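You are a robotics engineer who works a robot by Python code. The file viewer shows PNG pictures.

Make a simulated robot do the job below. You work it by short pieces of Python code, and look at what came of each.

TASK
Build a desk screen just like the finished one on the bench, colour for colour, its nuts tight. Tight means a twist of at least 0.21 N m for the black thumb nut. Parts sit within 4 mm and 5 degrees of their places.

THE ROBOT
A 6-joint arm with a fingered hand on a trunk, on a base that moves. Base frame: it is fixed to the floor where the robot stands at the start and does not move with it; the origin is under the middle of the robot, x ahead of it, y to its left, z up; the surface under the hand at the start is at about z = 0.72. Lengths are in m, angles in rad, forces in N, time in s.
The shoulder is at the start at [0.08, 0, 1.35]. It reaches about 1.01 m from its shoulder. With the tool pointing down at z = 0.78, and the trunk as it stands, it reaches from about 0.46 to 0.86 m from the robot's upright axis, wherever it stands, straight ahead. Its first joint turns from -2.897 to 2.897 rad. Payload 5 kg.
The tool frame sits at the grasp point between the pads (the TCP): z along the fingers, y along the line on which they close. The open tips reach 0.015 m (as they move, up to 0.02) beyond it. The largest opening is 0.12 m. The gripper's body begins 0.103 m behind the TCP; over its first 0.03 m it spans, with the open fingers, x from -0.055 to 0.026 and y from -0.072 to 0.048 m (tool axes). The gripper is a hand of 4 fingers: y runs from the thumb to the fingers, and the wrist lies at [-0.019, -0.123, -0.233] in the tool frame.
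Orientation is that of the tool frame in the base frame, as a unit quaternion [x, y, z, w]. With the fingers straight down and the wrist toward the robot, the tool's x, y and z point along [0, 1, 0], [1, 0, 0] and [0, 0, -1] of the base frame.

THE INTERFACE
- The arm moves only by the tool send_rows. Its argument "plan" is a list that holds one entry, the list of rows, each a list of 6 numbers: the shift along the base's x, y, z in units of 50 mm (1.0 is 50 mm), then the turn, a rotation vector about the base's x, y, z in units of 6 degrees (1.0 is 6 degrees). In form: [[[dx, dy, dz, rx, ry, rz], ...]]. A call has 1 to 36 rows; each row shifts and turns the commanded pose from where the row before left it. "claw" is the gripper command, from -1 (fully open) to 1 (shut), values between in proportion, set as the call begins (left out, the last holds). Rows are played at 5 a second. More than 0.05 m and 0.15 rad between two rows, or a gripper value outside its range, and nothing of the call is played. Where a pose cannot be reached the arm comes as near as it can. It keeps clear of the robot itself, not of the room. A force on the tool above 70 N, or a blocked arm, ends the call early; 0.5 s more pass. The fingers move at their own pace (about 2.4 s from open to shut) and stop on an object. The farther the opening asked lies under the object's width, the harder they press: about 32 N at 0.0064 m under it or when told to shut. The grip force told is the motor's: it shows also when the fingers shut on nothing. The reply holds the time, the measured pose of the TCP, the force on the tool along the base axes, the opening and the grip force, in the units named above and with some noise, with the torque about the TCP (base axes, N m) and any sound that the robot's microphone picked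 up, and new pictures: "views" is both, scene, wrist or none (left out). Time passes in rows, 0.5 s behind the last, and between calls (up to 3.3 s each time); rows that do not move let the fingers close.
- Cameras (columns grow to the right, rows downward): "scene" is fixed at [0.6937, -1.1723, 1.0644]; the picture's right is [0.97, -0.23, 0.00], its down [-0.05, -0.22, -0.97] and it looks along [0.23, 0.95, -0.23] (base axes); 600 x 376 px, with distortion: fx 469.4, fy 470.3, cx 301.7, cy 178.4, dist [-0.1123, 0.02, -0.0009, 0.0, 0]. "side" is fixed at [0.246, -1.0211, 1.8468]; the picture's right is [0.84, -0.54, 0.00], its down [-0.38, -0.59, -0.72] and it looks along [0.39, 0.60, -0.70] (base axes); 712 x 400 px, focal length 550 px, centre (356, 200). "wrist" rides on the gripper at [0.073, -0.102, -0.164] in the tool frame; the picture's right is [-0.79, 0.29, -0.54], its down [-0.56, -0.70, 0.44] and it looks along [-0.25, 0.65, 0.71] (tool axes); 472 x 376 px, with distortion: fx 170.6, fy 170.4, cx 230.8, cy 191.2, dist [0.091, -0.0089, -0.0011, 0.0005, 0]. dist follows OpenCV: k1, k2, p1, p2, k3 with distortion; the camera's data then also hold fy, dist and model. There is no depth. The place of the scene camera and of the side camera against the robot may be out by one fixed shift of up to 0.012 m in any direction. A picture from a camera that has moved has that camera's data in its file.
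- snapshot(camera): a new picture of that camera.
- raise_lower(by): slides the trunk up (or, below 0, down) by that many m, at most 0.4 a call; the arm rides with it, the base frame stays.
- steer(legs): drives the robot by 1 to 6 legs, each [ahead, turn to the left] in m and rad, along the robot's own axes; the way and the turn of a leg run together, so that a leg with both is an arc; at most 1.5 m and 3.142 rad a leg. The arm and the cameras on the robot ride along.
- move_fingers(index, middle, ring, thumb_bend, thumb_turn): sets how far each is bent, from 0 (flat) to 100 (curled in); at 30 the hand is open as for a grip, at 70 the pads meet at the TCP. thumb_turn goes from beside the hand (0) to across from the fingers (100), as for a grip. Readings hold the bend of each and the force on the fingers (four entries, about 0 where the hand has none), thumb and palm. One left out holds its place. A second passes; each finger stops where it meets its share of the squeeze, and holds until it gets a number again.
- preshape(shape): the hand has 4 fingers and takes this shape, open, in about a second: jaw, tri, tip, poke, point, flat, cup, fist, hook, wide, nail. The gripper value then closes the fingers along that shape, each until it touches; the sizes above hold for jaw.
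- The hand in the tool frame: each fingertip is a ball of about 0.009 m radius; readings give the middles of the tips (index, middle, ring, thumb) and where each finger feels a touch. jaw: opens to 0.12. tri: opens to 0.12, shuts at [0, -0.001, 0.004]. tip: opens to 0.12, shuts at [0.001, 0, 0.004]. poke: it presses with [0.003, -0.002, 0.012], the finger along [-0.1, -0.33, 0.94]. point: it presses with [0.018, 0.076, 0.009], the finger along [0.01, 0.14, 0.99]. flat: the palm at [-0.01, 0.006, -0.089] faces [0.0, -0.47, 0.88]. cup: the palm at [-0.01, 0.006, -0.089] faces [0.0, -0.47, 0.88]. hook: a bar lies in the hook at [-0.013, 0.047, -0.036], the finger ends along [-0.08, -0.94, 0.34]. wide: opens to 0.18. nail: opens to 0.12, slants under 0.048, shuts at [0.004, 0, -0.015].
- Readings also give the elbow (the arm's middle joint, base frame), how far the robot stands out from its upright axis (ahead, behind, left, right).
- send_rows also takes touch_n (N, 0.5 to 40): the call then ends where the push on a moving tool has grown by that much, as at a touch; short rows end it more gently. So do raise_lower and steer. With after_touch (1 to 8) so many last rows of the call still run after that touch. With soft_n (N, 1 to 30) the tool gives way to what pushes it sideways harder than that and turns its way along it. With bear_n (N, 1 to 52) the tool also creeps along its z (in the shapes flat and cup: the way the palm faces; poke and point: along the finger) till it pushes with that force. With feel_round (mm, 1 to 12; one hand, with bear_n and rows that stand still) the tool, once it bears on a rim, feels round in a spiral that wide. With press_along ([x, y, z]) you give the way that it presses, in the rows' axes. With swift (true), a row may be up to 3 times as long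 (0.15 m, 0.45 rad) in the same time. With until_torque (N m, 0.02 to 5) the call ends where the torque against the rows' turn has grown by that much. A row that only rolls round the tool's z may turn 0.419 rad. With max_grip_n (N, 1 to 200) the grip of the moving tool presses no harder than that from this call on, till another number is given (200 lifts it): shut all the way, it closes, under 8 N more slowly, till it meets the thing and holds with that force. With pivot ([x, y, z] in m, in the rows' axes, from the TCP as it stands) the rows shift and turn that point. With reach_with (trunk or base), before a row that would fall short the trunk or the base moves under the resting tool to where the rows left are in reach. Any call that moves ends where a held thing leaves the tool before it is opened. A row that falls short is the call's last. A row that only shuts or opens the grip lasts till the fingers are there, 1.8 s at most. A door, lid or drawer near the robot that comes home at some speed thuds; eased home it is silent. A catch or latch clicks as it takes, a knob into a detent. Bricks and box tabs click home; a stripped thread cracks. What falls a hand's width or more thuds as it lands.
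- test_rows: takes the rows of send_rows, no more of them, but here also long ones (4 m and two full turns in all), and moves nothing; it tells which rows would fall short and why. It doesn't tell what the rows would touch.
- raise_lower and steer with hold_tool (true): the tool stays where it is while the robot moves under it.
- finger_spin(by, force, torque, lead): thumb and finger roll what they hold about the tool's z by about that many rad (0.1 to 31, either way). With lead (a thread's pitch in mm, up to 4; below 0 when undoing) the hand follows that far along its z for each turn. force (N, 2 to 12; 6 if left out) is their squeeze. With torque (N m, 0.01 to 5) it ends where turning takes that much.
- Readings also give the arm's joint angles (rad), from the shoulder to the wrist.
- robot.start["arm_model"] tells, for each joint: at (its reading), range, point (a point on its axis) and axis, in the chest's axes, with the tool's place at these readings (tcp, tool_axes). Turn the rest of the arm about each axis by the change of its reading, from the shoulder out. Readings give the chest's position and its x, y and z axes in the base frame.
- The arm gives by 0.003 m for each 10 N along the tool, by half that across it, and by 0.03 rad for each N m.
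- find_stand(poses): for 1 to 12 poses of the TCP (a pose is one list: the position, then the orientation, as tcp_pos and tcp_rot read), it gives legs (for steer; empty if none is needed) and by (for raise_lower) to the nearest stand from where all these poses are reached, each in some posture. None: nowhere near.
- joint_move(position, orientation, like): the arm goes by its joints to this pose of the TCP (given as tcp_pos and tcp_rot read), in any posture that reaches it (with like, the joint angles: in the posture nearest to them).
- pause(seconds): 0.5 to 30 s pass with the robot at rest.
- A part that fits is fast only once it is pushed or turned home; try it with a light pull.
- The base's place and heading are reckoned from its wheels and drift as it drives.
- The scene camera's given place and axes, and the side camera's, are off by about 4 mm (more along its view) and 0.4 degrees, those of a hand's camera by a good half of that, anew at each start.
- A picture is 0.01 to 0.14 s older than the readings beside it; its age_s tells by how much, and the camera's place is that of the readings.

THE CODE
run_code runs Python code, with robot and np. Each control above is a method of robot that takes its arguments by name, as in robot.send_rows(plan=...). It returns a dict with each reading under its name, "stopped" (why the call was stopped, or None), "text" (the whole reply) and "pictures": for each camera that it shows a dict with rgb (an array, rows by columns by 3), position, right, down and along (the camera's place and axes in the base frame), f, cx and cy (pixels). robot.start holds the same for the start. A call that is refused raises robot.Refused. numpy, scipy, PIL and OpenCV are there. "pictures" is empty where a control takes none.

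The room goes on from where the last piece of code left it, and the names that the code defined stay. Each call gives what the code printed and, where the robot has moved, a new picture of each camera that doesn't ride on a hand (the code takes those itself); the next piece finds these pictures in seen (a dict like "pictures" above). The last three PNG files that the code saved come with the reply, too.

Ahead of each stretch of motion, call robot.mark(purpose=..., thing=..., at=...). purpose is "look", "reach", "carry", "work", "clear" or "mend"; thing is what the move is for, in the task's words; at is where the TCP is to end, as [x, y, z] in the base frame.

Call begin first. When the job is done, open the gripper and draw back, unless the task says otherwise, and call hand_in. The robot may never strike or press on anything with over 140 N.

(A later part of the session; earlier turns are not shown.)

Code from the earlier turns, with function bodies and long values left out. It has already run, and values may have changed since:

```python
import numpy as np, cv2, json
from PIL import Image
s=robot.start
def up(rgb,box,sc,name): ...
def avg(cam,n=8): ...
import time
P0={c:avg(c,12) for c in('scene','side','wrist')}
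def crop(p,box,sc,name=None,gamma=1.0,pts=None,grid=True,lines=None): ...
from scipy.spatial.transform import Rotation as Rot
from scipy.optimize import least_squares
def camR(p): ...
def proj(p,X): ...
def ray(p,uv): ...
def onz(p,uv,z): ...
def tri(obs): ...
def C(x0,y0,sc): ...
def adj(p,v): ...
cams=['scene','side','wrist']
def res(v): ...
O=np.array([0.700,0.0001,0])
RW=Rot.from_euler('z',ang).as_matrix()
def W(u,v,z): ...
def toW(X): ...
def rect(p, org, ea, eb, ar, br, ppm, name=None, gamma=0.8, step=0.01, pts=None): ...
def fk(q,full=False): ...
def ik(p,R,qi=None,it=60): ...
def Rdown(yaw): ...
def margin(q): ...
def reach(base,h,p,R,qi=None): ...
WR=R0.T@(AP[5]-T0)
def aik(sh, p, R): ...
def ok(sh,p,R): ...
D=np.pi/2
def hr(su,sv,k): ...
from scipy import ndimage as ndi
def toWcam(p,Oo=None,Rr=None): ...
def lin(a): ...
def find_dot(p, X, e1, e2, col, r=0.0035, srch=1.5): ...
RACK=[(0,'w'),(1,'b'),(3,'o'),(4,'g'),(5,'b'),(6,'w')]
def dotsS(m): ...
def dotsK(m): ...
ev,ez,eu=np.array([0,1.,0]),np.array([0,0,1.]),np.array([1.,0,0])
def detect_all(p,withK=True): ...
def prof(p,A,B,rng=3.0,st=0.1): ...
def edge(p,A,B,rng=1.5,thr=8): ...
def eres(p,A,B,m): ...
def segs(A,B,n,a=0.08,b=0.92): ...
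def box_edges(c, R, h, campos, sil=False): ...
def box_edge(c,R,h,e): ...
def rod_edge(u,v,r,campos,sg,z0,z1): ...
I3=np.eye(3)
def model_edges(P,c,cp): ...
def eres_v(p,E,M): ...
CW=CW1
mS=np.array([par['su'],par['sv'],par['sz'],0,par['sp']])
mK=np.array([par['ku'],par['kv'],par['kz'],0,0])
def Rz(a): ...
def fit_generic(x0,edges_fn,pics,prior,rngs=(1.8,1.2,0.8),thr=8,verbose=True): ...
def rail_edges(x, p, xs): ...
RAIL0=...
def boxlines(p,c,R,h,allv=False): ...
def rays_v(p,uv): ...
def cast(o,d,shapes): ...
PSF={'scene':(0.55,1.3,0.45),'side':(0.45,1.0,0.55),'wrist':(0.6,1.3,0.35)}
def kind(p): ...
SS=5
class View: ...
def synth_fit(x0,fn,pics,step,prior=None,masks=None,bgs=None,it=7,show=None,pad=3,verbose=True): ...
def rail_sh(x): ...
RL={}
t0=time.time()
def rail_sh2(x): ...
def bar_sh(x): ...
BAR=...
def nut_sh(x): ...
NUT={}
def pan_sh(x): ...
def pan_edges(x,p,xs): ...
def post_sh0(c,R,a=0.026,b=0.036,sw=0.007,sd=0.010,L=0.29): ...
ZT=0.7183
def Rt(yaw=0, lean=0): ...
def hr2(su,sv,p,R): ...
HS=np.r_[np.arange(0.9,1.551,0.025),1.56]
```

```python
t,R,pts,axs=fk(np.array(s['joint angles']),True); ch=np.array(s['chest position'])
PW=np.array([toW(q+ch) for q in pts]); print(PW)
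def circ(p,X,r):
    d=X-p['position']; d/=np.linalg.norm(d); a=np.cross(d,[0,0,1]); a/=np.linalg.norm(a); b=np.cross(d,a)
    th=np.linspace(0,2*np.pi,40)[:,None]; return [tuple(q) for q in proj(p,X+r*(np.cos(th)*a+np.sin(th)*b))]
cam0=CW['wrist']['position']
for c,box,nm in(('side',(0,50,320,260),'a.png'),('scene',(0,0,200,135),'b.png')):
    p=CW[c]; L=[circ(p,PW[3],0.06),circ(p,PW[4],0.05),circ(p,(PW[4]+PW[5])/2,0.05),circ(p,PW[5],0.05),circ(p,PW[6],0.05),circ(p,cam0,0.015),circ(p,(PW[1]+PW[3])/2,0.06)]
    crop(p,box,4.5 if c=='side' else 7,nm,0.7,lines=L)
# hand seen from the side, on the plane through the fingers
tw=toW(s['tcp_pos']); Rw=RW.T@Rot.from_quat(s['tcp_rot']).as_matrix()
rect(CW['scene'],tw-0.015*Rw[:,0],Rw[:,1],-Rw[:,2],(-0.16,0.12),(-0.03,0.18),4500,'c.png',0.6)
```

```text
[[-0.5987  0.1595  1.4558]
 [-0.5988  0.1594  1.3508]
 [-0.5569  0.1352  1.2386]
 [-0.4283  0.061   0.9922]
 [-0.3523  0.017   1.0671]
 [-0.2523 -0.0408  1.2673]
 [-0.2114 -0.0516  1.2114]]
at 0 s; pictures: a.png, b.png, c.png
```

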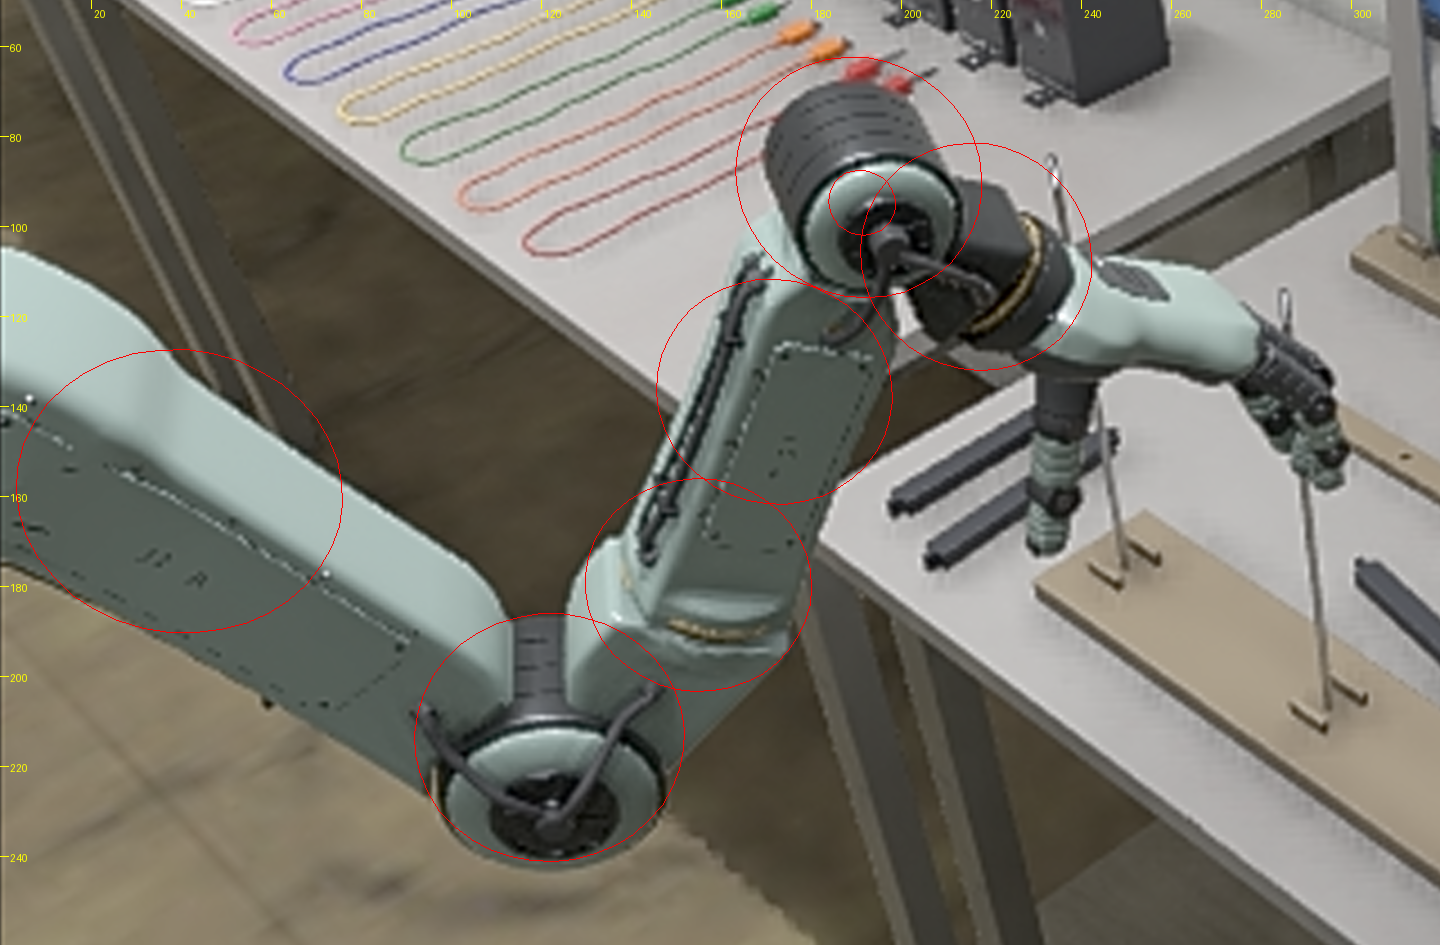

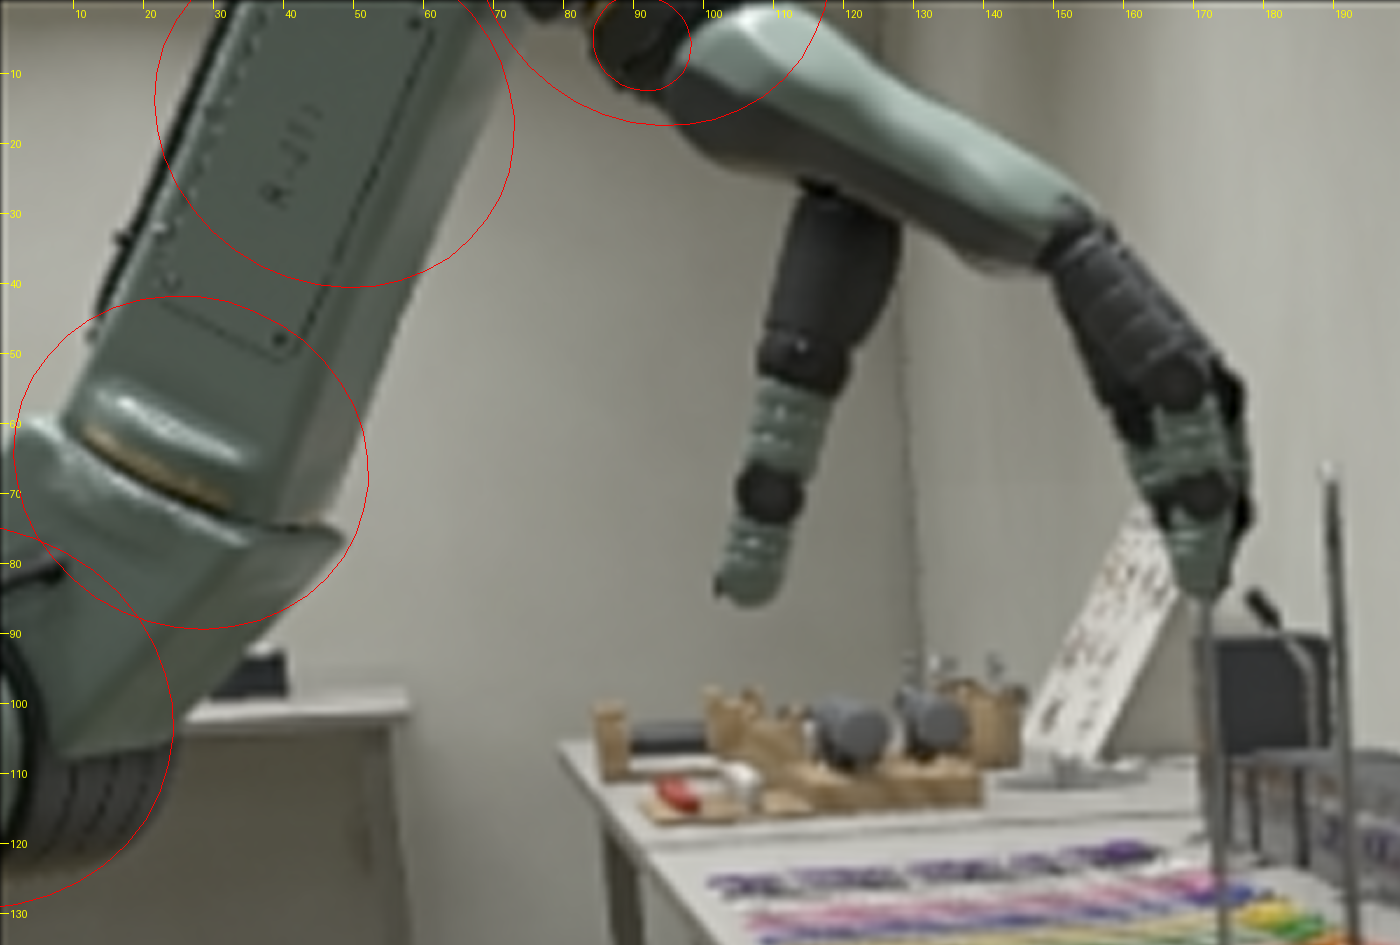

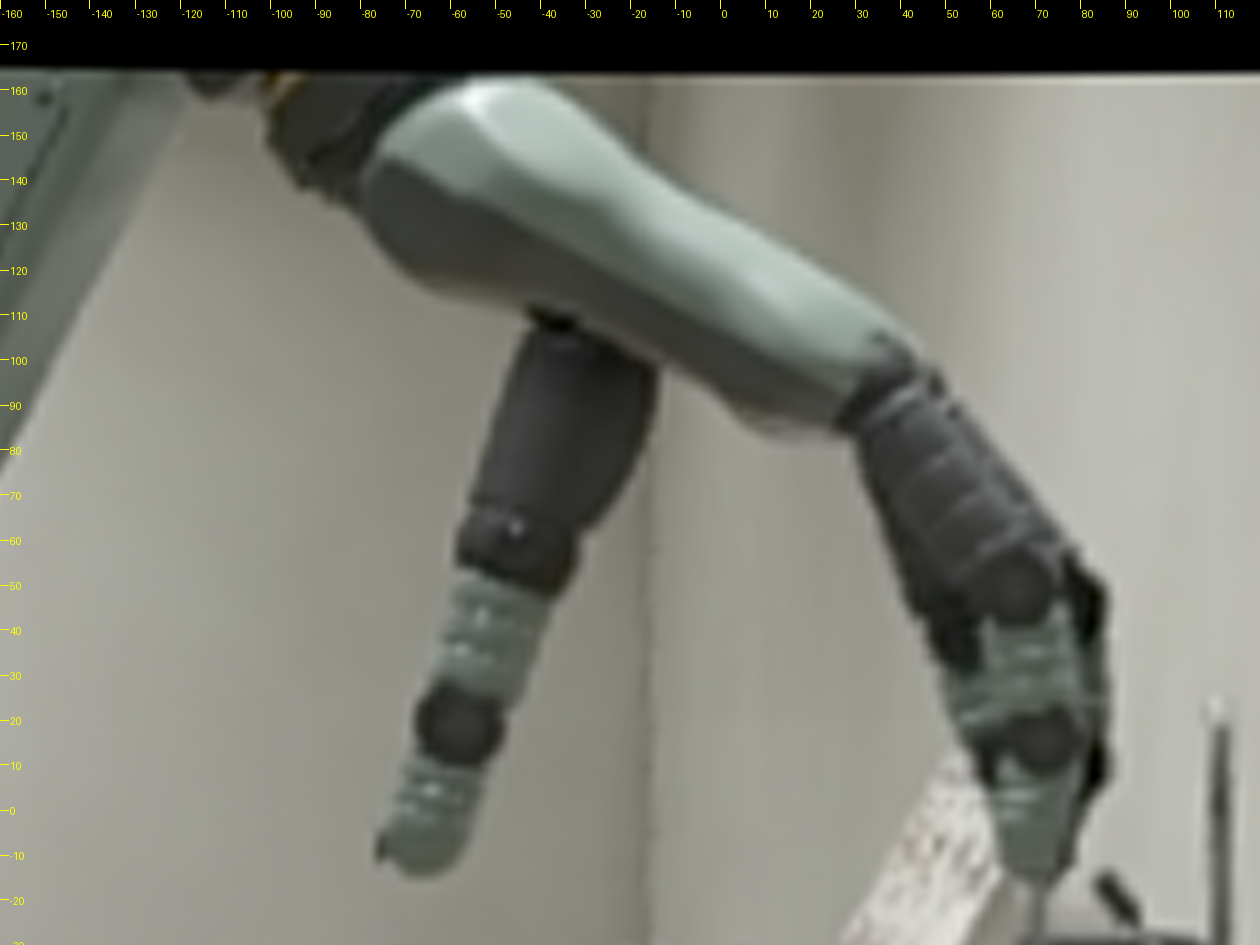

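```python
def hand_sph(w=0.04):
    S=[(-0.0195,-0.123,-0.233,0.052),(-0.0195,-0.10,-0.20,0.042),(-0.0195,-0.08,-0.175,0.04),(-0.0195,-0.06,-0.145,0.036),(0.073,-0.102,-0.164,0.022),(0.035,-0.09,-0.17,0.016)]
    for x in(-0.043,-0.015,0.012):
        for y,z in((-0.035,-0.128),(-0.005,-0.112),(0.025,-0.098)): S.append((x,y,z,0.018))
    k=w/2+0.009
    S+=[(0,-0.03,-0.085,0.02),(0,-0.03-0.25*k,-0.055,0.015),(0,-0.012-0.7*k,-0.025,0.011)]
    for x in(0.012,-0.014,-0.04): S+=[(x,0.042,-0.08,0.012),(x,0.04+0.45*k,-0.045,0.012),(x,0.02+0.8*k,-0.018,0.011)]
    return np.array(S)
def arm_sph(sh,p,R,w=0.04):
    a=aik(sh,p,R)
    if a is None: return None,None
    q2,q4,q6,el=a; wr=p+R@WR; hd=wr-sh; hd[2]=0; hd/=np.linalg.norm(hd); fa=np.sin(q2+q4)*hd-np.cos(q2+q4)*ez
    H=hand_sph(w); S=[np.c_[p+H[:,:3]@R.T,H[:,3]]]
    S.append([[*(wr-fa*t),0.051] for t in np.arange(0.03,0.25,0.025)]+[[*(wr-fa*0.24),0.058],[*((wr-fa*0.24+el)/2),0.06],[*el,0.068]]+[[*(el+(sh-el)*t),0.06] for t in np.arange(0.1,1,0.12)])
    return np.concatenate(S),min(q2+1.15,2.16-q2,2.566-q4,2.007-q6,q6-0.15,(q4-0.21)*0.4)
OB={'table':((0.2,-0.24,0.69),(0.315,0.67,0.0283)),'base':((0,0,0.7274),(0.05,0.24,0.009)),'sample':((0.409,0.1228,0.887),(0.015,0.222,0.17)),'table2':((0.2,1.2,0.72),(0.33,0.7,0.03)),'wall':((0.62,0,1),(0.05,2,1))}
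for k,v in zip('LMR',(0.2,0,-0.2)): OB['rod'+k]=((0,v,0.897),(0.003,0.003,0.162))
for k,v in zip('123',(-0.2573,-0.3375,-0.4175)): OB['P'+k]=((0.289,v,0.869),(0.013,0.018,0.145))
for k,col in RACK: OB['pan%d'%k]=((-0.0515+0.06*k,-0.6185,0.766),(0.003,0.09,0.04))
def postOB(k): return ((0,dict(L=0.2,M=0,R=-0.2)[k],0.882),(0.013,0.018,0.146))
def clear(sh,p,R,ob,w=0.04,skip=()):
    S,m=arm_sph(np.asarray(sh,float),np.asarray(p,float),R,w)
    if S is None: return -1,-1,'far'
    ks=[k for k in ob if k not in skip]; c=np.array([ob[k][0] for k in ks]); h=np.array([ob[k][1] for k in ks])
    d=np.linalg.norm(np.maximum(np.abs(S[:,None,:3]-c)-h,0),axis=2)-S[:,3:4]
    d[len(hand_sph())-12:len(hand_sph()),[i for i,k in enumerate(ks) if k in('table','base') or k.startswith('pan')]]=1
    i,j=np.unravel_index(d.argmin(),d.shape); return d[i,j],m,'%s/%d'%(ks[j],i)
def besth(su,sv,p,R,ob,skip=(),w=0.04):
    r=[(clear((su,sv,h),p,R,ob,w,skip),h) for h in np.r_[np.arange(1.0,1.551,0.025),1.56]]
    g=[(c[0],h,c[2]) for c,h in r if c[1]>0.03]
    if not g: return None
    b=max(g); good=[h for c,h,_ in g if c>min(0.02,b[0]-0.003)]
    return '%.3f %s h%.2f-%.2f'%(b[0],b[2],good[0],good[-1])
rad=np.radians
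for su,sv in((-0.5,0.04),(-0.48,0.04),(-0.52,0.02)):
    print('STAND',su,sv)
    print(' bar',besth(su,sv,(0.2166,0.1525,0.733),Rt(),OB))
    for b in(45,55,65):
        g=0.045; R=Rt(0,rad(b))
        print(' b',b,[besth(su,sv,(0.289,v+0.005,1.014-g),R,OB,skip=['P1','P2','P3']) for v in(-0.257,-0.337,-0.417)])
        print('     ',[besth(su,sv,(0,v,1.365-g),R,OB) for v in(0.2,0,-0.2)],[besth(su,sv,(0,v,1.027-g),R,OB,skip=['rod'+k]) for k,v in zip('LMR',(0.2,0,-0.2))])
    ob=dict(OB,pL=postOB('L'),pM=postOB('M'),pR=postOB('R'))
    print(' l1',besth(su,sv,(0.009,0.314,0.733),Rt(-D),ob),'l2',besth(su,sv,(0.025,0.374,0.733),Rt(-D),ob))
    print(' blue',[besth(su,sv,(0.0085,-0.6185,0.795),Rt(0,rad(b)),ob) for b in(0,10,20)])
    print(' bay',[besth(su,sv,(0,v,0.751),Rt(),ob) for v in(0.1,-0.1)],[besth(su,sv,(0,v,1.15),Rt(),ob) for v in(0.1,-0.1)])
```

```text
STAND -0.5 0.04
 bar 0.027 rodL/29 h1.05-1.40
 b 45 ['0.082 rodM/32 h1.32-1.45', '0.072 rodR/31 h1.22-1.40', '0.033 rodR/33 h1.30-1.30']
      [None, '0.258 rodM/20 h1.52-1.56', '0.255 rodM/36 h1.50-1.56'] ['0.175 rodM/26 h1.25-1.56', '0.081 rodL/4 h1.20-1.56', '0.081 rodM/4 h1.15-1.56']
 b 55 ['0.042 rodM/32 h1.40-1.42', '0.060 rodR/31 h1.00-1.37', '0.011 rodR/32 h1.30-1.30']
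      ['0.254 rodL/20 h1.47-1.56', '0.254 rodM/20 h1.42-1.56', '0.253 rodM/36 h1.40-1.56'] ['0.182 rodM/26 h1.12-1.56', '0.068 rodL/2 h1.07-1.56', '0.068 rodM/2 h1.07-1.56']
 b 65 ['0.006 rodM/32 h1.40-1.40', '0.048 rodM/33 h1.00-1.37', '0.003 rodR/32 h1.30-1.30']
      ['0.250 rodL/20 h1.00-1.56', '0.250 rodM/20 h1.00-1.56', '0.250 rodR/20 h1.27-1.56'] ['0.189 rodM/26 h1.00-1.56', '0.051 rodL/2 h1.00-1.56', '0.051 rodM/2 h1.05-1.56']
 l1 0.031 pL/22 h1.30-1.35 l2 0.082 table2/16 h1.25-1.25
 blue [None, '0.068 pan1/14 h1.00-1.07', '0.062 pan1/14 h1.00-1.25']
 bay ['0.021 pM/7 h1.10-1.56', '0.021 pR/7 h1.07-1.56'] ['0.118 rodM/26 h1.50-1.56', '0.118 rodR/26 h1.47-1.56']
STAND -0.48 0.04
 bar 0.027 rodL/30 h1.07-1.42
 b 45 ['0.078 rodM/33 h1.35-1.47', '0.082 rodR/31 h1.25-1.45', '0.035 rodR/33 h1.32-1.35']
      [None, '0.257 rodL/36 h1.55-1.56', '0.248 rodM/37 h1.50-1.56'] ['0.175 rodM/26 h1.27-1.56', '0.081 rodL/4 h1.20-1.56', '0.081 rodM/4 h1.17-1.56']
 b 55 ['0.059 rodM/32 h1.42-1.47', '0.067 rodR/31 h1.00-1.42', '0.033 rodR/32 h1.37-1.37']
      ['0.254 rodL/20 h1.52-1.56', '0.254 rodM/20 h1.45-1.56', '0.246 rodM/36 h1.42-1.56'] ['0.182 rodM/26 h1.17-1.56', '0.068 rodL/2 h1.10-1.56', '0.068 rodM/2 h1.10-1.56']
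 b 65 ['0.004 rodM/32 h1.42-1.42', '0.043 rodM/33 h1.00-1.40', '0.010 rodR/32 h1.35-1.35']
      ['0.250 rodL/20 h1.00-1.56', '0.250 rodM/20 h1.00-1.56', '0.250 rodR/20 h1.32-1.56'] ['0.189 rodM/26 h1.00-1.56', '0.051 rodL/2 h1.02-1.56', '0.051 rodM/2 h1.07-1.56']
 l1 0.031 pL/22 h1.32-1.37 l2 0.082 table2/16 h1.27-1.30
 blue [None, '0.068 pan1/14 h1.00-1.15', '0.062 pan1/14 h1.00-1.27']
 bay ['0.021 pM/7 h1.10-1.56', '0.021 pR/7 h1.10-1.56'] ['0.118 rodM/26 h1.50-1.56', '0.118 rodR/26 h1.50-1.56']
STAND -0.52 0.02
 bar 0.029 rodL/29 h1.02-1.37
 b 45 ['0.068 rodM/33 h1.27-1.40', '0.057 rodR/32 h1.25-1.35', '0.012 rodR/33 h1.22-1.22']
      ['0.258 rodL/20 h1.55-1.56', '0.258 rodM/20 h1.52-1.56', '0.258 rodR/20 h1.47-1.56'] ['0.175 rodM/26 h1.22-1.56', '0.081 rodL/4 h1.17-1.56', '0.081 rodM/4 h1.15-1.56']
 b 55 ['0.030 rodM/33 h1.37-1.37', '0.057 rodR/32 h1.00-1.35', '-0.002 rodR/33 h1.25-1.25']
      ['0.254 rodL/20 h1.45-1.56', '0.254 rodM/20 h1.40-1.56', '0.254 rodR/20 h1.40-1.56'] ['0.182 rodM/26 h1.10-1.56', '0.068 rodL/2 h1.05-1.56', '0.068 rodM/2 h1.05-1.56']
 b 65 ['-0.004 rodM/33 h1.35-1.35', '0.044 rodM/33 h1.00-1.32', '-0.007 rodR/32 h1.10-1.25']
      ['0.250 rodL/20 h1.00-1.56', '0.250 rodM/20 h1.00-1.56', '0.250 rodR/20 h1.22-1.56'] ['0.189 rodM/26 h1.00-1.56', '0.051 rodL/2 h1.00-1.56', '0.051 rodM/2 h1.02-1.56']
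 l1 0.031 pL/22 h1.27-1.30 l2 None
 blue [None, '0.068 pan1/14 h1.00-1.12', '0.062 pan1/14 h1.00-1.25']
 bay ['0.021 pM/7 h1.07-1.56', '0.021 pR/7 h1.07-1.56'] ['0.118 rodM/26 h1.47-1.56', '0.118 rodR/26 h1.47-1.56']
at 0 s; pictures: none, as the robot has not moved
```

```python
su,sv=-0.49,0.04
ym=-0.1676; cm=np.array([0.1013,0.0082,0.733])
for nm,ob in(('all',dict(OB,pL=postOB('L'),pM=postOB('M'),pR=postOB('R'))),('MR',dict(OB,pM=postOB('M'),pR=postOB('R'))),('LM',dict(OB,pL=postOB('L'),pM=postOB('M')))):
    out=[]
    for b in range(-45,46,5):
        for off in np.arange(-0.05,0.051,0.01):
            R=Rt(ym,rad(b)); p=cm+Rz(ym)@np.array([0,off,0])
            c=max(clear((su,sv,h),p,R,ob,0.035)+(h,) for h in(1.25,1.35,1.45))
            if c[0]<0.003: continue
            c2=[clear((su,sv,1.35),(0,v+off,0.751),Rt(0,rad(b)),dict(OB,pL=postOB('L'),pM=postOB('M'),pR=postOB('R')),0.03)[0] for v in(0.1,-0.1)]
            out.append((round(min(c[0],max(c2)),3),b,round(off,2),round(c[0],3),c[2],c[3],np.round(c2,3)))
    out.sort(key=lambda a:-a[0]); print(nm)
    for o in out[:6]: print('  ',o)
```

```text
all
   (np.float64(0.014), 35, np.float64(-0.03), np.float64(0.014), 'pL/4', 1.25, array([0.018, 0.018]))
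   (np.float64(0.012), 25, np.float64(-0.01), np.float64(0.012), 'pM/2', 1.25, array([0.016, 0.016]))
   (np.float64(0.012), 30, np.float64(-0.02), np.float64(0.012), 'pL/4', 1.25, array([0.017, 0.017]))
   (np.float64(0.008), 40, np.float64(-0.05), np.float64(0.008), 'pM/3', 1.25, array([0.018, 0.018]))
   (np.float64(0.008), 40, np.float64(-0.04), np.float64(0.008), 'pL/0', 1.25, array([0.02, 0.02]))
   (np.float64(0.007), 20, np.float64(0.0), np.float64(0.007), 'pM/2', 1.25, array([0.014, 0.014]))
MR
   (np.float64(0.016), 40, np.float64(-0.04), np.float64(0.016), 'pM/3', 1.25, array([0.02, 0.02]))
   (np.float64(0.016), 45, np.float64(-0.05), np.float64(0.016), 'pM/3', 1.25, array([0.02, 0.02]))
   (np.float64(0.015), 35, np.float64(-0.03), np.float64(0.015), 'pM/3', 1.25, array([0.018, 0.018]))
   (np.float64(0.014), 30, np.float64(-0.02), np.float64(0.014), 'pM/3', 1.25, array([0.017, 0.017]))
   (np.float64(0.012), 25, np.float64(-0.01), np.float64(0.012), 'pM/2', 1.25, array([0.016, 0.016]))
   (np.float64(0.012), 40, np.float64(-0.03), np.float64(0.013), 'rodL/0', 1.25, array([0.012, 0.012]))
LM
   (np.float64(0.014), 35, np.float64(-0.03), np.float64(0.014), 'pL/4', 1.25, array([0.018, 0.018]))
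   (np.float64(0.012), 25, np.float64(-0.01), np.float64(0.012), 'pM/2', 1.25, array([0.016, 0.016]))
   (np.float64(0.012), 30, np.float64(-0.02), np.float64(0.012), 'pL/4', 1.25, array([0.017, 0.017]))
   (np.float64(0.008), 40, np.float64(-0.05), np.float64(0.008), 'pM/3', 1.25, array([0.018, 0.018]))
   (np.float64(0.008), 40, np.float64(-0.04), np.float64(0.008), 'pL/0', 1.25, array([0.02, 0.02]))
   (np.float64(0.007), 20, np.float64(0.0), np.float64(0.007), 'pM/2', 1.25, array([0.014, 0.014]))
at 0 s; pictures: none, as the robot has not moved
```

```python
from scipy.spatial.transform import Slerp
# robot frame <-> work frame:  X_robot = TO + TR @ X_work
TO=O.copy(); TR=RW.copy()
w0=robot.start['pictures']['wrist']; Rs=Rot.from_quat(s['tcp_rot']).as_matrix()
pp=np.array([robot.snapshot(camera='wrist')['pictures']['wrist']['position'] for _ in range(4)]); print(pp)
class St: pass
G=St(); G.r=s; G.cp=np.array(s['tcp_pos']); G.cR=Rs.copy(); G.log=[]
def meas(r=None):
    r=r or G.r; return TR.T@(np.array(r['tcp_pos'])-TO),TR.T@Rot.from_quat(r['tcp_rot']).as_matrix()
def cmd(): return TR.T@(G.cp-TO),TR.T@G.cR
def shoulder(r=None):
    r=r or G.r; return TR.T@(np.array(r['chest position'])+0.0799*np.array(r['chest axes'][0])-TO)
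def rep(r,fing=False):
    G.r=r; G.log.append({k:v for k,v in r.items() if k!='pictures'}); p,R=meas(); c,cR=cmd()
    print('t',r['t'],'stop',r['stopped'],'| tcp',p,'err mm',np.round((p-c)*1e3,1),'mrad',np.round(Rot.from_matrix(R@cR.T).as_rotvec()*1e3,1),'| F',np.round(TR.T@np.array(r['wrist_force']),1),'T',np.round(TR.T@np.array(r['ft_torque']),2),'w',r['gripper_width'],'g',r['finger_force'],'h %.3f'%shoulder()[2])
    if fing: print('   bend',r['bend'],'ff',r['finger forces'],'tips',r['fingertips'])
    for l in r['text'].split('\n'):
        if l.split(':')[0] not in KNOWN: print('   >>',l)
    return r
KNOWN=set(l.split(':')[0] for l in s['text'].split('\n'))
def resync():
    G.cp=np.array(G.r['tcp_pos']); G.cR=Rot.from_quat(G.r['tcp_rot']).as_matrix()
def path(wps,v=0.04,wmax=0.12,rnd=0.04,start=None,ease=True):
    # wps: (p,R) in the work frame; returns poses per row, corners rounded
    st=start or cmd(); P=[st[0]]+[np.array(w[0],float) for w in wps]; Rl=[st[1]]+[w[1] for w in wps]
    d=[max(np.linalg.norm(P[i+1]-P[i]),Rot.from_matrix(Rl[i+1]@Rl[i].T).magnitude()*v/wmax,1e-6) for i in range(len(wps))]
    S=np.r_[0,np.cumsum(d)]; P=np.array(P); sl=Slerp(S,Rot.from_matrix(Rl))
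    def at(x):
        h=min(rnd,x,S[-1]-x); xs=np.clip(x+np.linspace(-h,h,9),0,S[-1])
        return np.array([np.interp(xs,S,P[:,k]).mean() for k in range(3)]),sl(xs).mean().as_matrix()
    n=int(np.ceil(S[-1]/v+(1.6 if ease and S[-1]>0.5*v else 0))); wv=np.ones(n)
    if ease and n>=3:
        wv[0]=0.45; wv[-1]=0.3
        if n>=5: wv[-2]=0.7
    xs=np.cumsum(wv)/wv.sum()*S[-1]
    return [at(min(x,S[-1])) for x in xs]
def rows_of(ps,start=None):
    p,R=start or cmd(); rows=[]
    for q,Q in ps:
        rows.append([float(x) for x in np.r_[TR@(q-p)/0.05,TR@Rot.from_matrix(Q@R.T).as_rotvec()/np.radians(6)]]); p,R=q,Q
    return rows
def check(ps,sh=None,ob=None,w=0.04,skip=(),pr=True):
    sh=shoulder() if sh is None else np.array(sh); c=[clear(sh,p,R,OB if ob is None else ob,w,skip) for p,R in ps]
    i=int(np.argmin([x[0] for x in c])); j=int(np.argmin([x[1] for x in c]))
    if pr: print('rows',len(ps),'clear %.3f %s at row %d; joint margin %.2f at row %d'%(c[i][0],c[i][2],i,c[j][1],j))
    return c[i][0],c[j][1]
def claw_of(w): return float(1-w/0.06)
def run(ps,w=None,fing=False,hold=0,**kw):
    rows=rows_of(ps)+[[0.]*6]*hold
    if w is not None: kw['claw']=claw_of(w)
    r=robot.send_rows(plan=[rows],**kw)
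    G.r=r
    if r['stopped'] or 'bear_n' in kw or 'soft_n' in kw: resync()
    elif ps: G.cp=TO+TR@ps[-1][0]; G.cR=TR@ps[-1][1]
    return rep(r,fing)
def go(wps,v=0.04,w=None,rnd=0.04,skip=(),minc=0.005,ease=True,wmax=0.12,**kw):
    ps=path(wps,v,wmax,rnd,ease=ease); c,m=check(ps,w=w if w is not None else G.r['gripper_width'],skip=skip)
    assert c>minc and m>0.0,'not clear'
    return run(ps,w,**kw)
def trunk(by,**kw):
    r=robot.raise_lower(by=float(by),**kw); G.r=r
    if r['stopped']: resync()
    else: G.cp=G.cp+np.array([0,0,by])
    return rep(r)
def mark(purpose,thing,p): robot.mark(purpose=purpose,thing=thing,at=[float(x) for x in TO+TR@np.array(p,float)])
wps=[((-0.125,0.06,1.01),Rt()),((-0.08,0.112,1.0),Rt()),((0.10,0.115,0.98),Rt()),((0.2166,0.14,0.955),Rt())]
ps=path(wps); check(ps,w=0.06)
print(robot.test_rows(plan=[rows_of(ps)])['text'])
for dz in(0.05,0.1,0.15,0.2): print(clear(shoulder()-[0,0,dz],(0.2166,0.14,0.955-dz),Rt(),OB))
print(clear(shoulder()-[0,0,0.19],(0.2166,0.14,0.733),Rt(),OB))
# table's front edge
for c in('side','scene'):
    print([round(float(onz(CW[c],edge(CW[c],np.array([-0.115,v,ZT]),np.array([-0.115,v+0.05,ZT]),2.5)[0],ZT)[0]),4) for v in(-0.5,-0.4,-0.3,-0.2,-0.1)])
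```

```text
[[ 0.4887 -0.0112  1.1971]
 [ 0.4887 -0.0112  1.1971]
 [ 0.4887 -0.0112  1.1971]
 [ 0.4887 -0.0112  1.1971]]
rows 14 clear 0.046 rodM/25 at row 3; joint margin 0.02 at row 0
every row is in reach
fingertips at the last pose, as now bent (base frame): [[0.938, 0.217, 0.95], [0.945, 0.196, 0.949], [0.95, 0.175, 0.954], [0.808, 0.174, 0.952]]
(np.float64(0.03841501349938258), np.float64(0.2586964905451612), 'rodL/30')
(np.float64(0.020130408867721), np.float64(0.2586964905451612), 'rodL/30')
(np.float64(0.0199969591379544), np.float64(0.2586964905451612), 'rodL/30')
(np.float64(0.0199969591379544), np.float64(0.2586964905451612), 'rodL/30')
(np.float64(0.02004744471116398), np.float64(0.2302705049464105), 'rodL/30')
[-0.1118, -0.1119, -0.112, -0.112, -0.1121]
[-0.1118, -0.1118, -0.1119, -0.112, -0.1121]
at 0 s; pictures: scene, side
```

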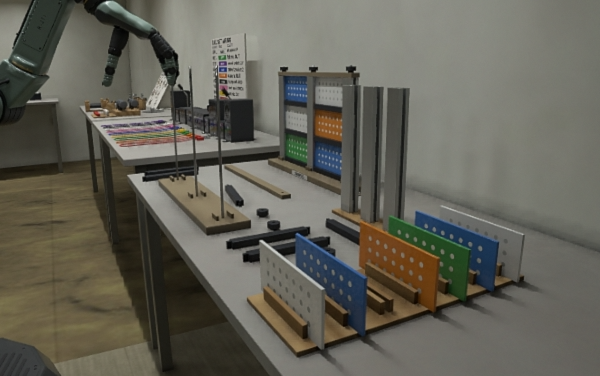

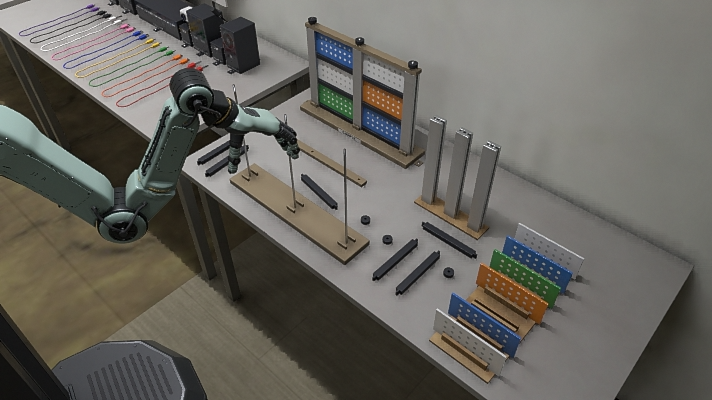

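```python
mark('reach','top bar',(0.2166,0.14,0.735))
rep(robot.preshape(shape='tri'),True)
r=go(wps,w=0.044,fing=True)
VIEWS=[]
def wview(n=4,tag=''):
    p=avg('wrist',n); p['tcp']=(np.array(G.r['tcp_pos']),Rot.from_quat(G.r['tcp_rot']).as_matrix()); p['tag']=tag; return p
pw=wview(); crop(pw,(0,0,472,376),3,'a.png',grid=False)
print(r['joint angles'],r['elbow'],r['chest position'],r['chest axes'],r['robot x, y, heading'])
```

```text
t 0.9 stop None | tcp [-0.13   -0.0544  1.0341] err mm [-0.1  0.   0.1] mrad [0. 0. 0.] | F [0.7 0.4 0. ] T [-0.    0.02  0.01] w 0.1185 g 0.0 h 1.351
   bend [31.0, 30.0, 94.0, 30.0, 97.0] ff [0.0, 0.0, 0.1, 0.1, 0.1, 0.0] tips [[0.0108, 0.0685, 0.0039], [-0.0115, 0.0688, 0.0047], [-0.0327, -0.0085, -0.0635], [0.0005, -0.0699, 0.0021]]
rows 14 clear 0.050 rodM/25 at row 3; joint margin 0.02 at row 0
t 4.2 stop None | tcp [0.2181 0.1412 0.9525] err mm [ 1.5  1.2 -2.5] mrad [-3.3  7.6  1.2] | F [-0.1  0.1 -0.1] T [0.03 0.   0.02] w 0.0438 g 0.1 h 1.351
   bend [55.0, 55.0, 95.0, 55.0, 100.0] ff [0.0, 0.0, 0.0, 0.1, 0.0, 0.0] tips [[0.0114, 0.0307, 0.0049], [-0.011, 0.0308, 0.004], [-0.0328, -0.0081, -0.0641], [0.0002, -0.0318, 0.0026]]
   >> joints allow a turn about the tool's z of: [0.873, -0.524]
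[-0.208, 0.965, 0.0, 0.827, 0.031, -1.154, -0.058] [0.4309, 0.076, 1.1484] [0.0005, 0.0003, 1.3507] [[1.0, 0.0, -0.0001], [0.0, 1.0, 0.0], [0.0001, 0.0, 1.0]] [-0.0013, 0.0016, 0.001]
at 4 s; pictures: scene, side, a.png
```

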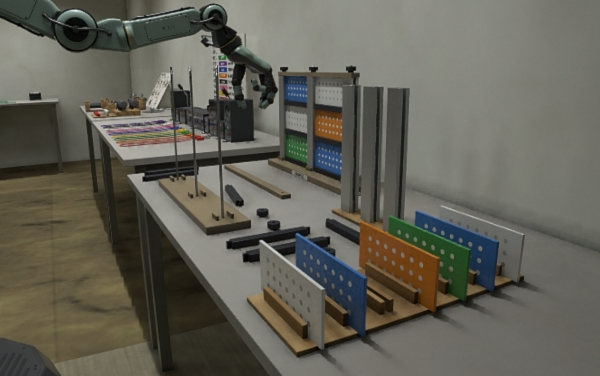

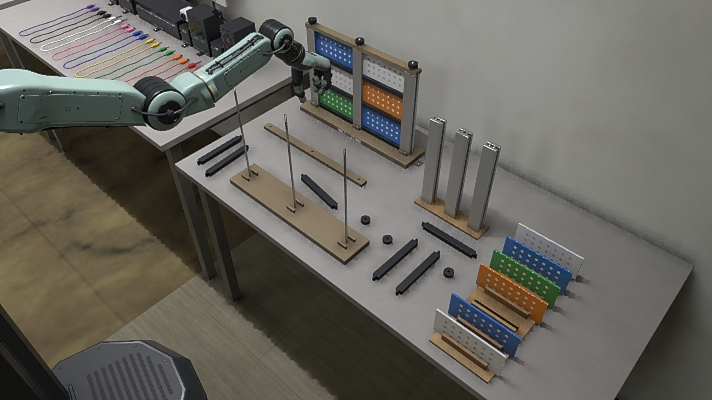

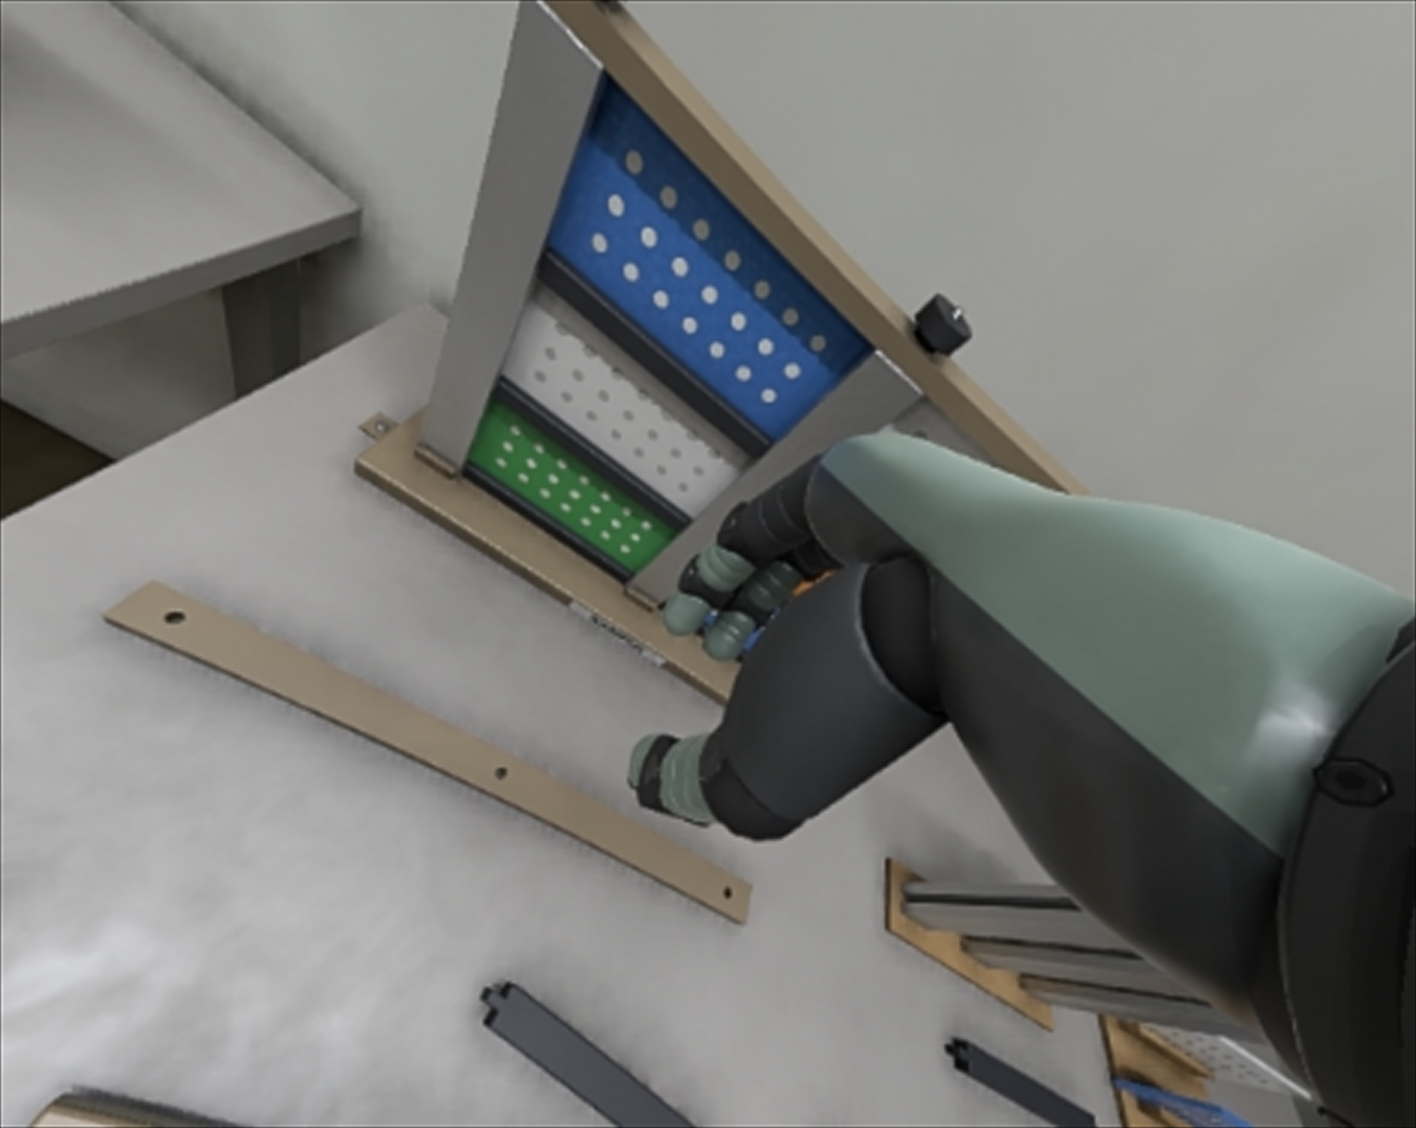

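```python
MP=Rs.T@(w0['position']-np.array(s['tcp_pos'])); MR=camR(w0)@Rs   # nominal mount: camera position and rows in the tool frame
print(MP,MR)
def tcp_of(p):
    R=camR(p).T@MR; return p['position']-R@MP,R
p,R=tcp_of(pw); print('snapshot tcp',TR.T@(p-TO),np.round(Rot.from_matrix(R@G.cR.T).as_rotvec()*1e3,1))
HE=np.zeros(6)
def wcam(p,he=None,To=None,Tr=None):
    he=HE if he is None else he; To=TO if To is None else To; Tr=TR if Tr is None else Tr
    t,R=tcp_of(p); t=Tr.T@(t-To); R=Tr.T@R
    q=dict(p); q['position']=t+R@(MP+he[:3]); q['right'],q['down'],q['along']=MR@Rot.from_rotvec(he[3:]).as_matrix().T@R.T; q['tp']=t; q['tR']=R
    return q
HM=np.zeros((376,472),np.uint8)
cv2.fillPoly(HM,[np.array([(292,140),(275,144),(262,156),(238,168),(224,190),(218,204),(226,222),(238,228),(232,240),(208,242),(204,262),(192,290),(192,312),(212,312),(240,290),(270,280),(314,246),(346,290),(400,330),(434,376),(472,376),(472,196),(420,174),(385,163),(350,159),(320,146)])],1)
HM=HM>0
def vis(p,X):
    X=np.atleast_2d(X); uv=proj(p,X); H,Wd=p['rgb'].shape[:2]
    ok_=((X-p['position'])@p['along']>0.04)&(uv[:,0]>4)&(uv[:,0]<Wd-5)&(uv[:,1]>4)&(uv[:,1]<H-5)
    if kind(p)=='wrist':
        i=np.clip(np.round(uv).astype(int),0,[Wd-1,H-1]); ok_&=~HM[i[:,1],i[:,0]]
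        d=X-p['position']; ok_&=d@p['along']/np.linalg.norm(d,axis=1)>0.45
    return ok_
PANS=dict(RACK)
def map_dots():
    return dotsS(mS)+[d for d in dotsK(mK) if int(round((d[0][0]-mK[0])/0.06)) in PANS]
RODS={'L':0.2,'M':0,'R':-0.2}; RODFREE=set('LMR')
def map_edges(p):
    E=[]; cb=np.array([0,0,0.7277]); hb=np.array([0.0497,0.2397,0.0087])
    for e in box_edges(cb,I3,hb,p['position']):
        if e[0]<2 and e[2]==1: E+=segs(*box_edge(cb,I3,hb,e),8 if e[0]==1 else 2)
    for k in RODFREE:
        for sg in(-1,1): E+=segs(*rod_edge(0,RODS[k],0.0028,p['position'],sg,0.75,1.03),6,0,1)
    E+=segs(np.array([-0.112,-0.85,ZT]),np.array([-0.112,0.40,ZT]),16)
    return np.array(E)
def observe(q,rng=1.2,extra=None):
    DD=[]
    for X,col in map_dots():
        if vis(q,X)[0] and q['position'][0]<X[0]-0.03:
            r=find_dot(q,X,ev,ez,col,srch=rng+0.5)
            if r is not None: DD.append((*X,*r))
    E=map_edges(q)
    if extra is not None: E=np.concatenate([E,extra(q)])
    E=E[vis(q,E[:,0])&vis(q,E[:,1])]; ms=[edge(q,a,b,rng) for a,b in E]
    return dict(D=np.array(DD).reshape(-1,5),E=E[[m is not None for m in ms]],M=np.array([m[0] for m in ms if m]).reshape(-1,2))
def obs_res(q,o):
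    r=[]
    if len(o['D']): r.append((proj(q,o['D'][:,:3])-o['D'][:,3:]).ravel()/0.25)
    if len(o['E']): r.append(eres_v(q,o['E'],o['M'])/0.2)
    return np.concatenate(r)
def localize(q,extra=None,rngs=(2.0,1.0),pr=True,sp=0.003,sr=0.008):
    q0_=q; x=np.zeros(6)
    for rng in rngs:
        o=observe(q,rng,extra)
        so=least_squares(lambda x:np.r_[obs_res(adj(q0_,x),o),x[:3]/sp,x[3:]/sr],x,loss='cauchy',x_scale=0.001); x=so.x; q=adj(q0_,x)
    if pr: print('loc: dots',len(o['D']),'edges',len(o['E']),'shift mm',np.round(x[:3]*1e3,1),'rot mrad',np.round(x[3:]*1e3,1),'sd',np.round(np.sqrt(np.diag(np.linalg.inv(so.jac.T@so.jac)))*1e3,1),'med',round(np.median(np.abs(so.fun[:-6])),2))
    return q,o
POSTS={'1':(0.2895,-0.2573),'2':(0.289,-0.3375),'3':(0.2889,-0.4177)}
def extra0(q):
    E=[]; c,R,h=bar_sh(BAR)[0][1:4]
    for e in box_edges(c,R,h,q['position'],sil=True):
        if e[0]==1: E+=segs(*box_edge(c,R,h,e),8)
    return np.array(E)
for p,tag in((P0['wrist'],'start'),(pw,'overbar')):
    q,o=localize(wcam(p),extra0); VIEWS.append((p,o,0))
F={c:dict(CW[c],rgb=avg(c,3)['rgb']) for c in('scene','side')}
for k in('l1','l2'):
    RL[k]=synth_fit([*RAIL0[k],0.019,0.015,0.161,0.1785,0.005,ZT],rail_sh2,[F['side']],[5e-4,5e-4,5e-3,0,0,0,0,0,0])
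for k in('mid','r1','r2','far'):
    RL[k]=synth_fit([*RL[k][:3],0.019,0.015,0.161,0.1785,0.005,ZT],rail_sh2,[F['side']],[5e-4,5e-4,5e-3,0,0,0,0,0,0])
```

```text
[ 0.0747 -0.0997 -0.1631] [[-0.7896  0.287  -0.5424]
 [-0.5592 -0.7004  0.4436]
 [-0.2525  0.6536  0.7135]]
snapshot tcp [0.2161 0.1406 0.9537] [-4.2  7.5  1.7]
loc: dots 92 edges 61 shift mm [-1.6  0.5  0.2] rot mrad [-2.5 -0.2  0.5] sd [0.3 0.2 0.7 0.5 1.  0.3] med 0.24
loc: dots 63 edges 5 shift mm [-0.8  1.2 -1.3] rot mrad [-3.3 -3.9  0.6] sd [0.8 0.2 0.4 0.5 2.1 0.5] med 0.25
x [0.0087 0.3193 1.6181 0.019  0.015  0.161  0.1785 0.005  0.7183] sd [0.0002 0.0001 0.0022 0.     0.     0.     0.     0.     0.    ] res [11.3]
x [0.0268 0.3774 1.5839 0.019  0.015  0.161  0.1785 0.005  0.7183] sd [0.0002 0.0001 0.0023 0.     0.     0.     0.     0.     0.    ] res [21.8]
x [ 0.1008  0.0074 -0.1672  0.019   0.015   0.161   0.1785  0.005   0.7183] sd [0.0001 0.0002 0.0009 0.     0.     0.     0.     0.     0.    ] res [4.0]
x [ 0.0526 -0.3283  1.5601  0.019   0.015   0.161   0.1785  0.005   0.7183] sd [0.0001 0.     0.0008 0.     0.     0.     0.     0.     0.    ] res [3.7]
x [ 0.0578 -0.3994  1.5716  0.019   0.015   0.161   0.1785  0.005   0.7183] sd [0.0002 0.     0.0008 0.     0.     0.     0.     0.     0.    ] res [3.4]
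x [ 0.2026 -0.391   0.0055  0.019   0.015   0.161   0.1785  0.005   0.7183] sd [0.     0.0001 0.0009 0.     0.     0.     0.     0.     0.    ] res [3.7]
at 4 s; pictures: none, as the robot has not moved
```

```python
def Rg(yaw=0,lean=0,tilt=0): return Rt(yaw,lean)@Rot.from_euler('x',tilt).as_matrix()
print(Rg(0,0,0.025)@np.array([0,-0.022,0.003]),Rg(0,0,0.025)@np.array([0,0.022,0.004]))
trunk(-0.19)
Rb=Rg(0.0085,0,-0.025)
if (Rb@np.array([0,-0.022,0]))[2]>0: Rb=Rg(0.0085,0,0.025)
go([((0.2168,0.1405,0.742),Rb)],v=0.015)
pw=wview(); q,o=localize(wcam(pw),extra0); VIEWS.append((pw,o,0)); print(q['tp'])
tips=q['tp']+np.array(G.r['fingertips'])@q['tR'].T; print(tips)
crop(q,(130,130,300,300),7,'a.png',lines=[circ(q,t,0.009) for t in tips]+boxlines(q,*bar_sh(BAR)[0][1:4]))
F={c:dict(CW[c],rgb=avg(c,3)['rgb']) for c in('scene','side')}
p=F['scene']; crop(p,(215,140,295,205),14,'b.png',0.7,lines=[circ(p,t,0.009) for t in tips])
```

```text
[-0.0221  0.     -0.0024] [ 0.0219  0.     -0.0045]
t 6.8 stop None | tcp [0.2185 0.1421 0.7643] err mm [ 1.9  2.1 -0.7] mrad [-0.9  4.4  1.2] | F [-0.6 -0.2  0.3] T [0.02 0.   0.01] w 0.0438 g 0.0 h 1.162
rows 4 clear 0.020 rodL/30 at row 0; joint margin 0.25 at row 3
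t 7.9 stop None | tcp [0.2181 0.1425 0.7413] err mm [ 1.3  2.  -0.7] mrad [ 1.   0.6 -1.7] | F [-0.2 -0.9  0.7] T [0.02 0.   0.02] w 0.0438 g 0.0 h 1.162
   >> joints allow a turn about the tool's z of: [0.873, -0.524]
loc: dots 52 edges 9 shift mm [-0.4  0.6 -0.2] rot mrad [-1.7  0.8  1.8] sd [0.2 0.3 0.9 0.5 2.9 0.8] med 0.37
[0.2173 0.1412 0.7413]
[[0.248  0.1528 0.7371]
 [0.2482 0.1304 0.738 ]
 [0.2079 0.1081 0.8051]
 [0.1856 0.1411 0.738 ]]
at 8 s; pictures: scene, side, a.png, b.png
```

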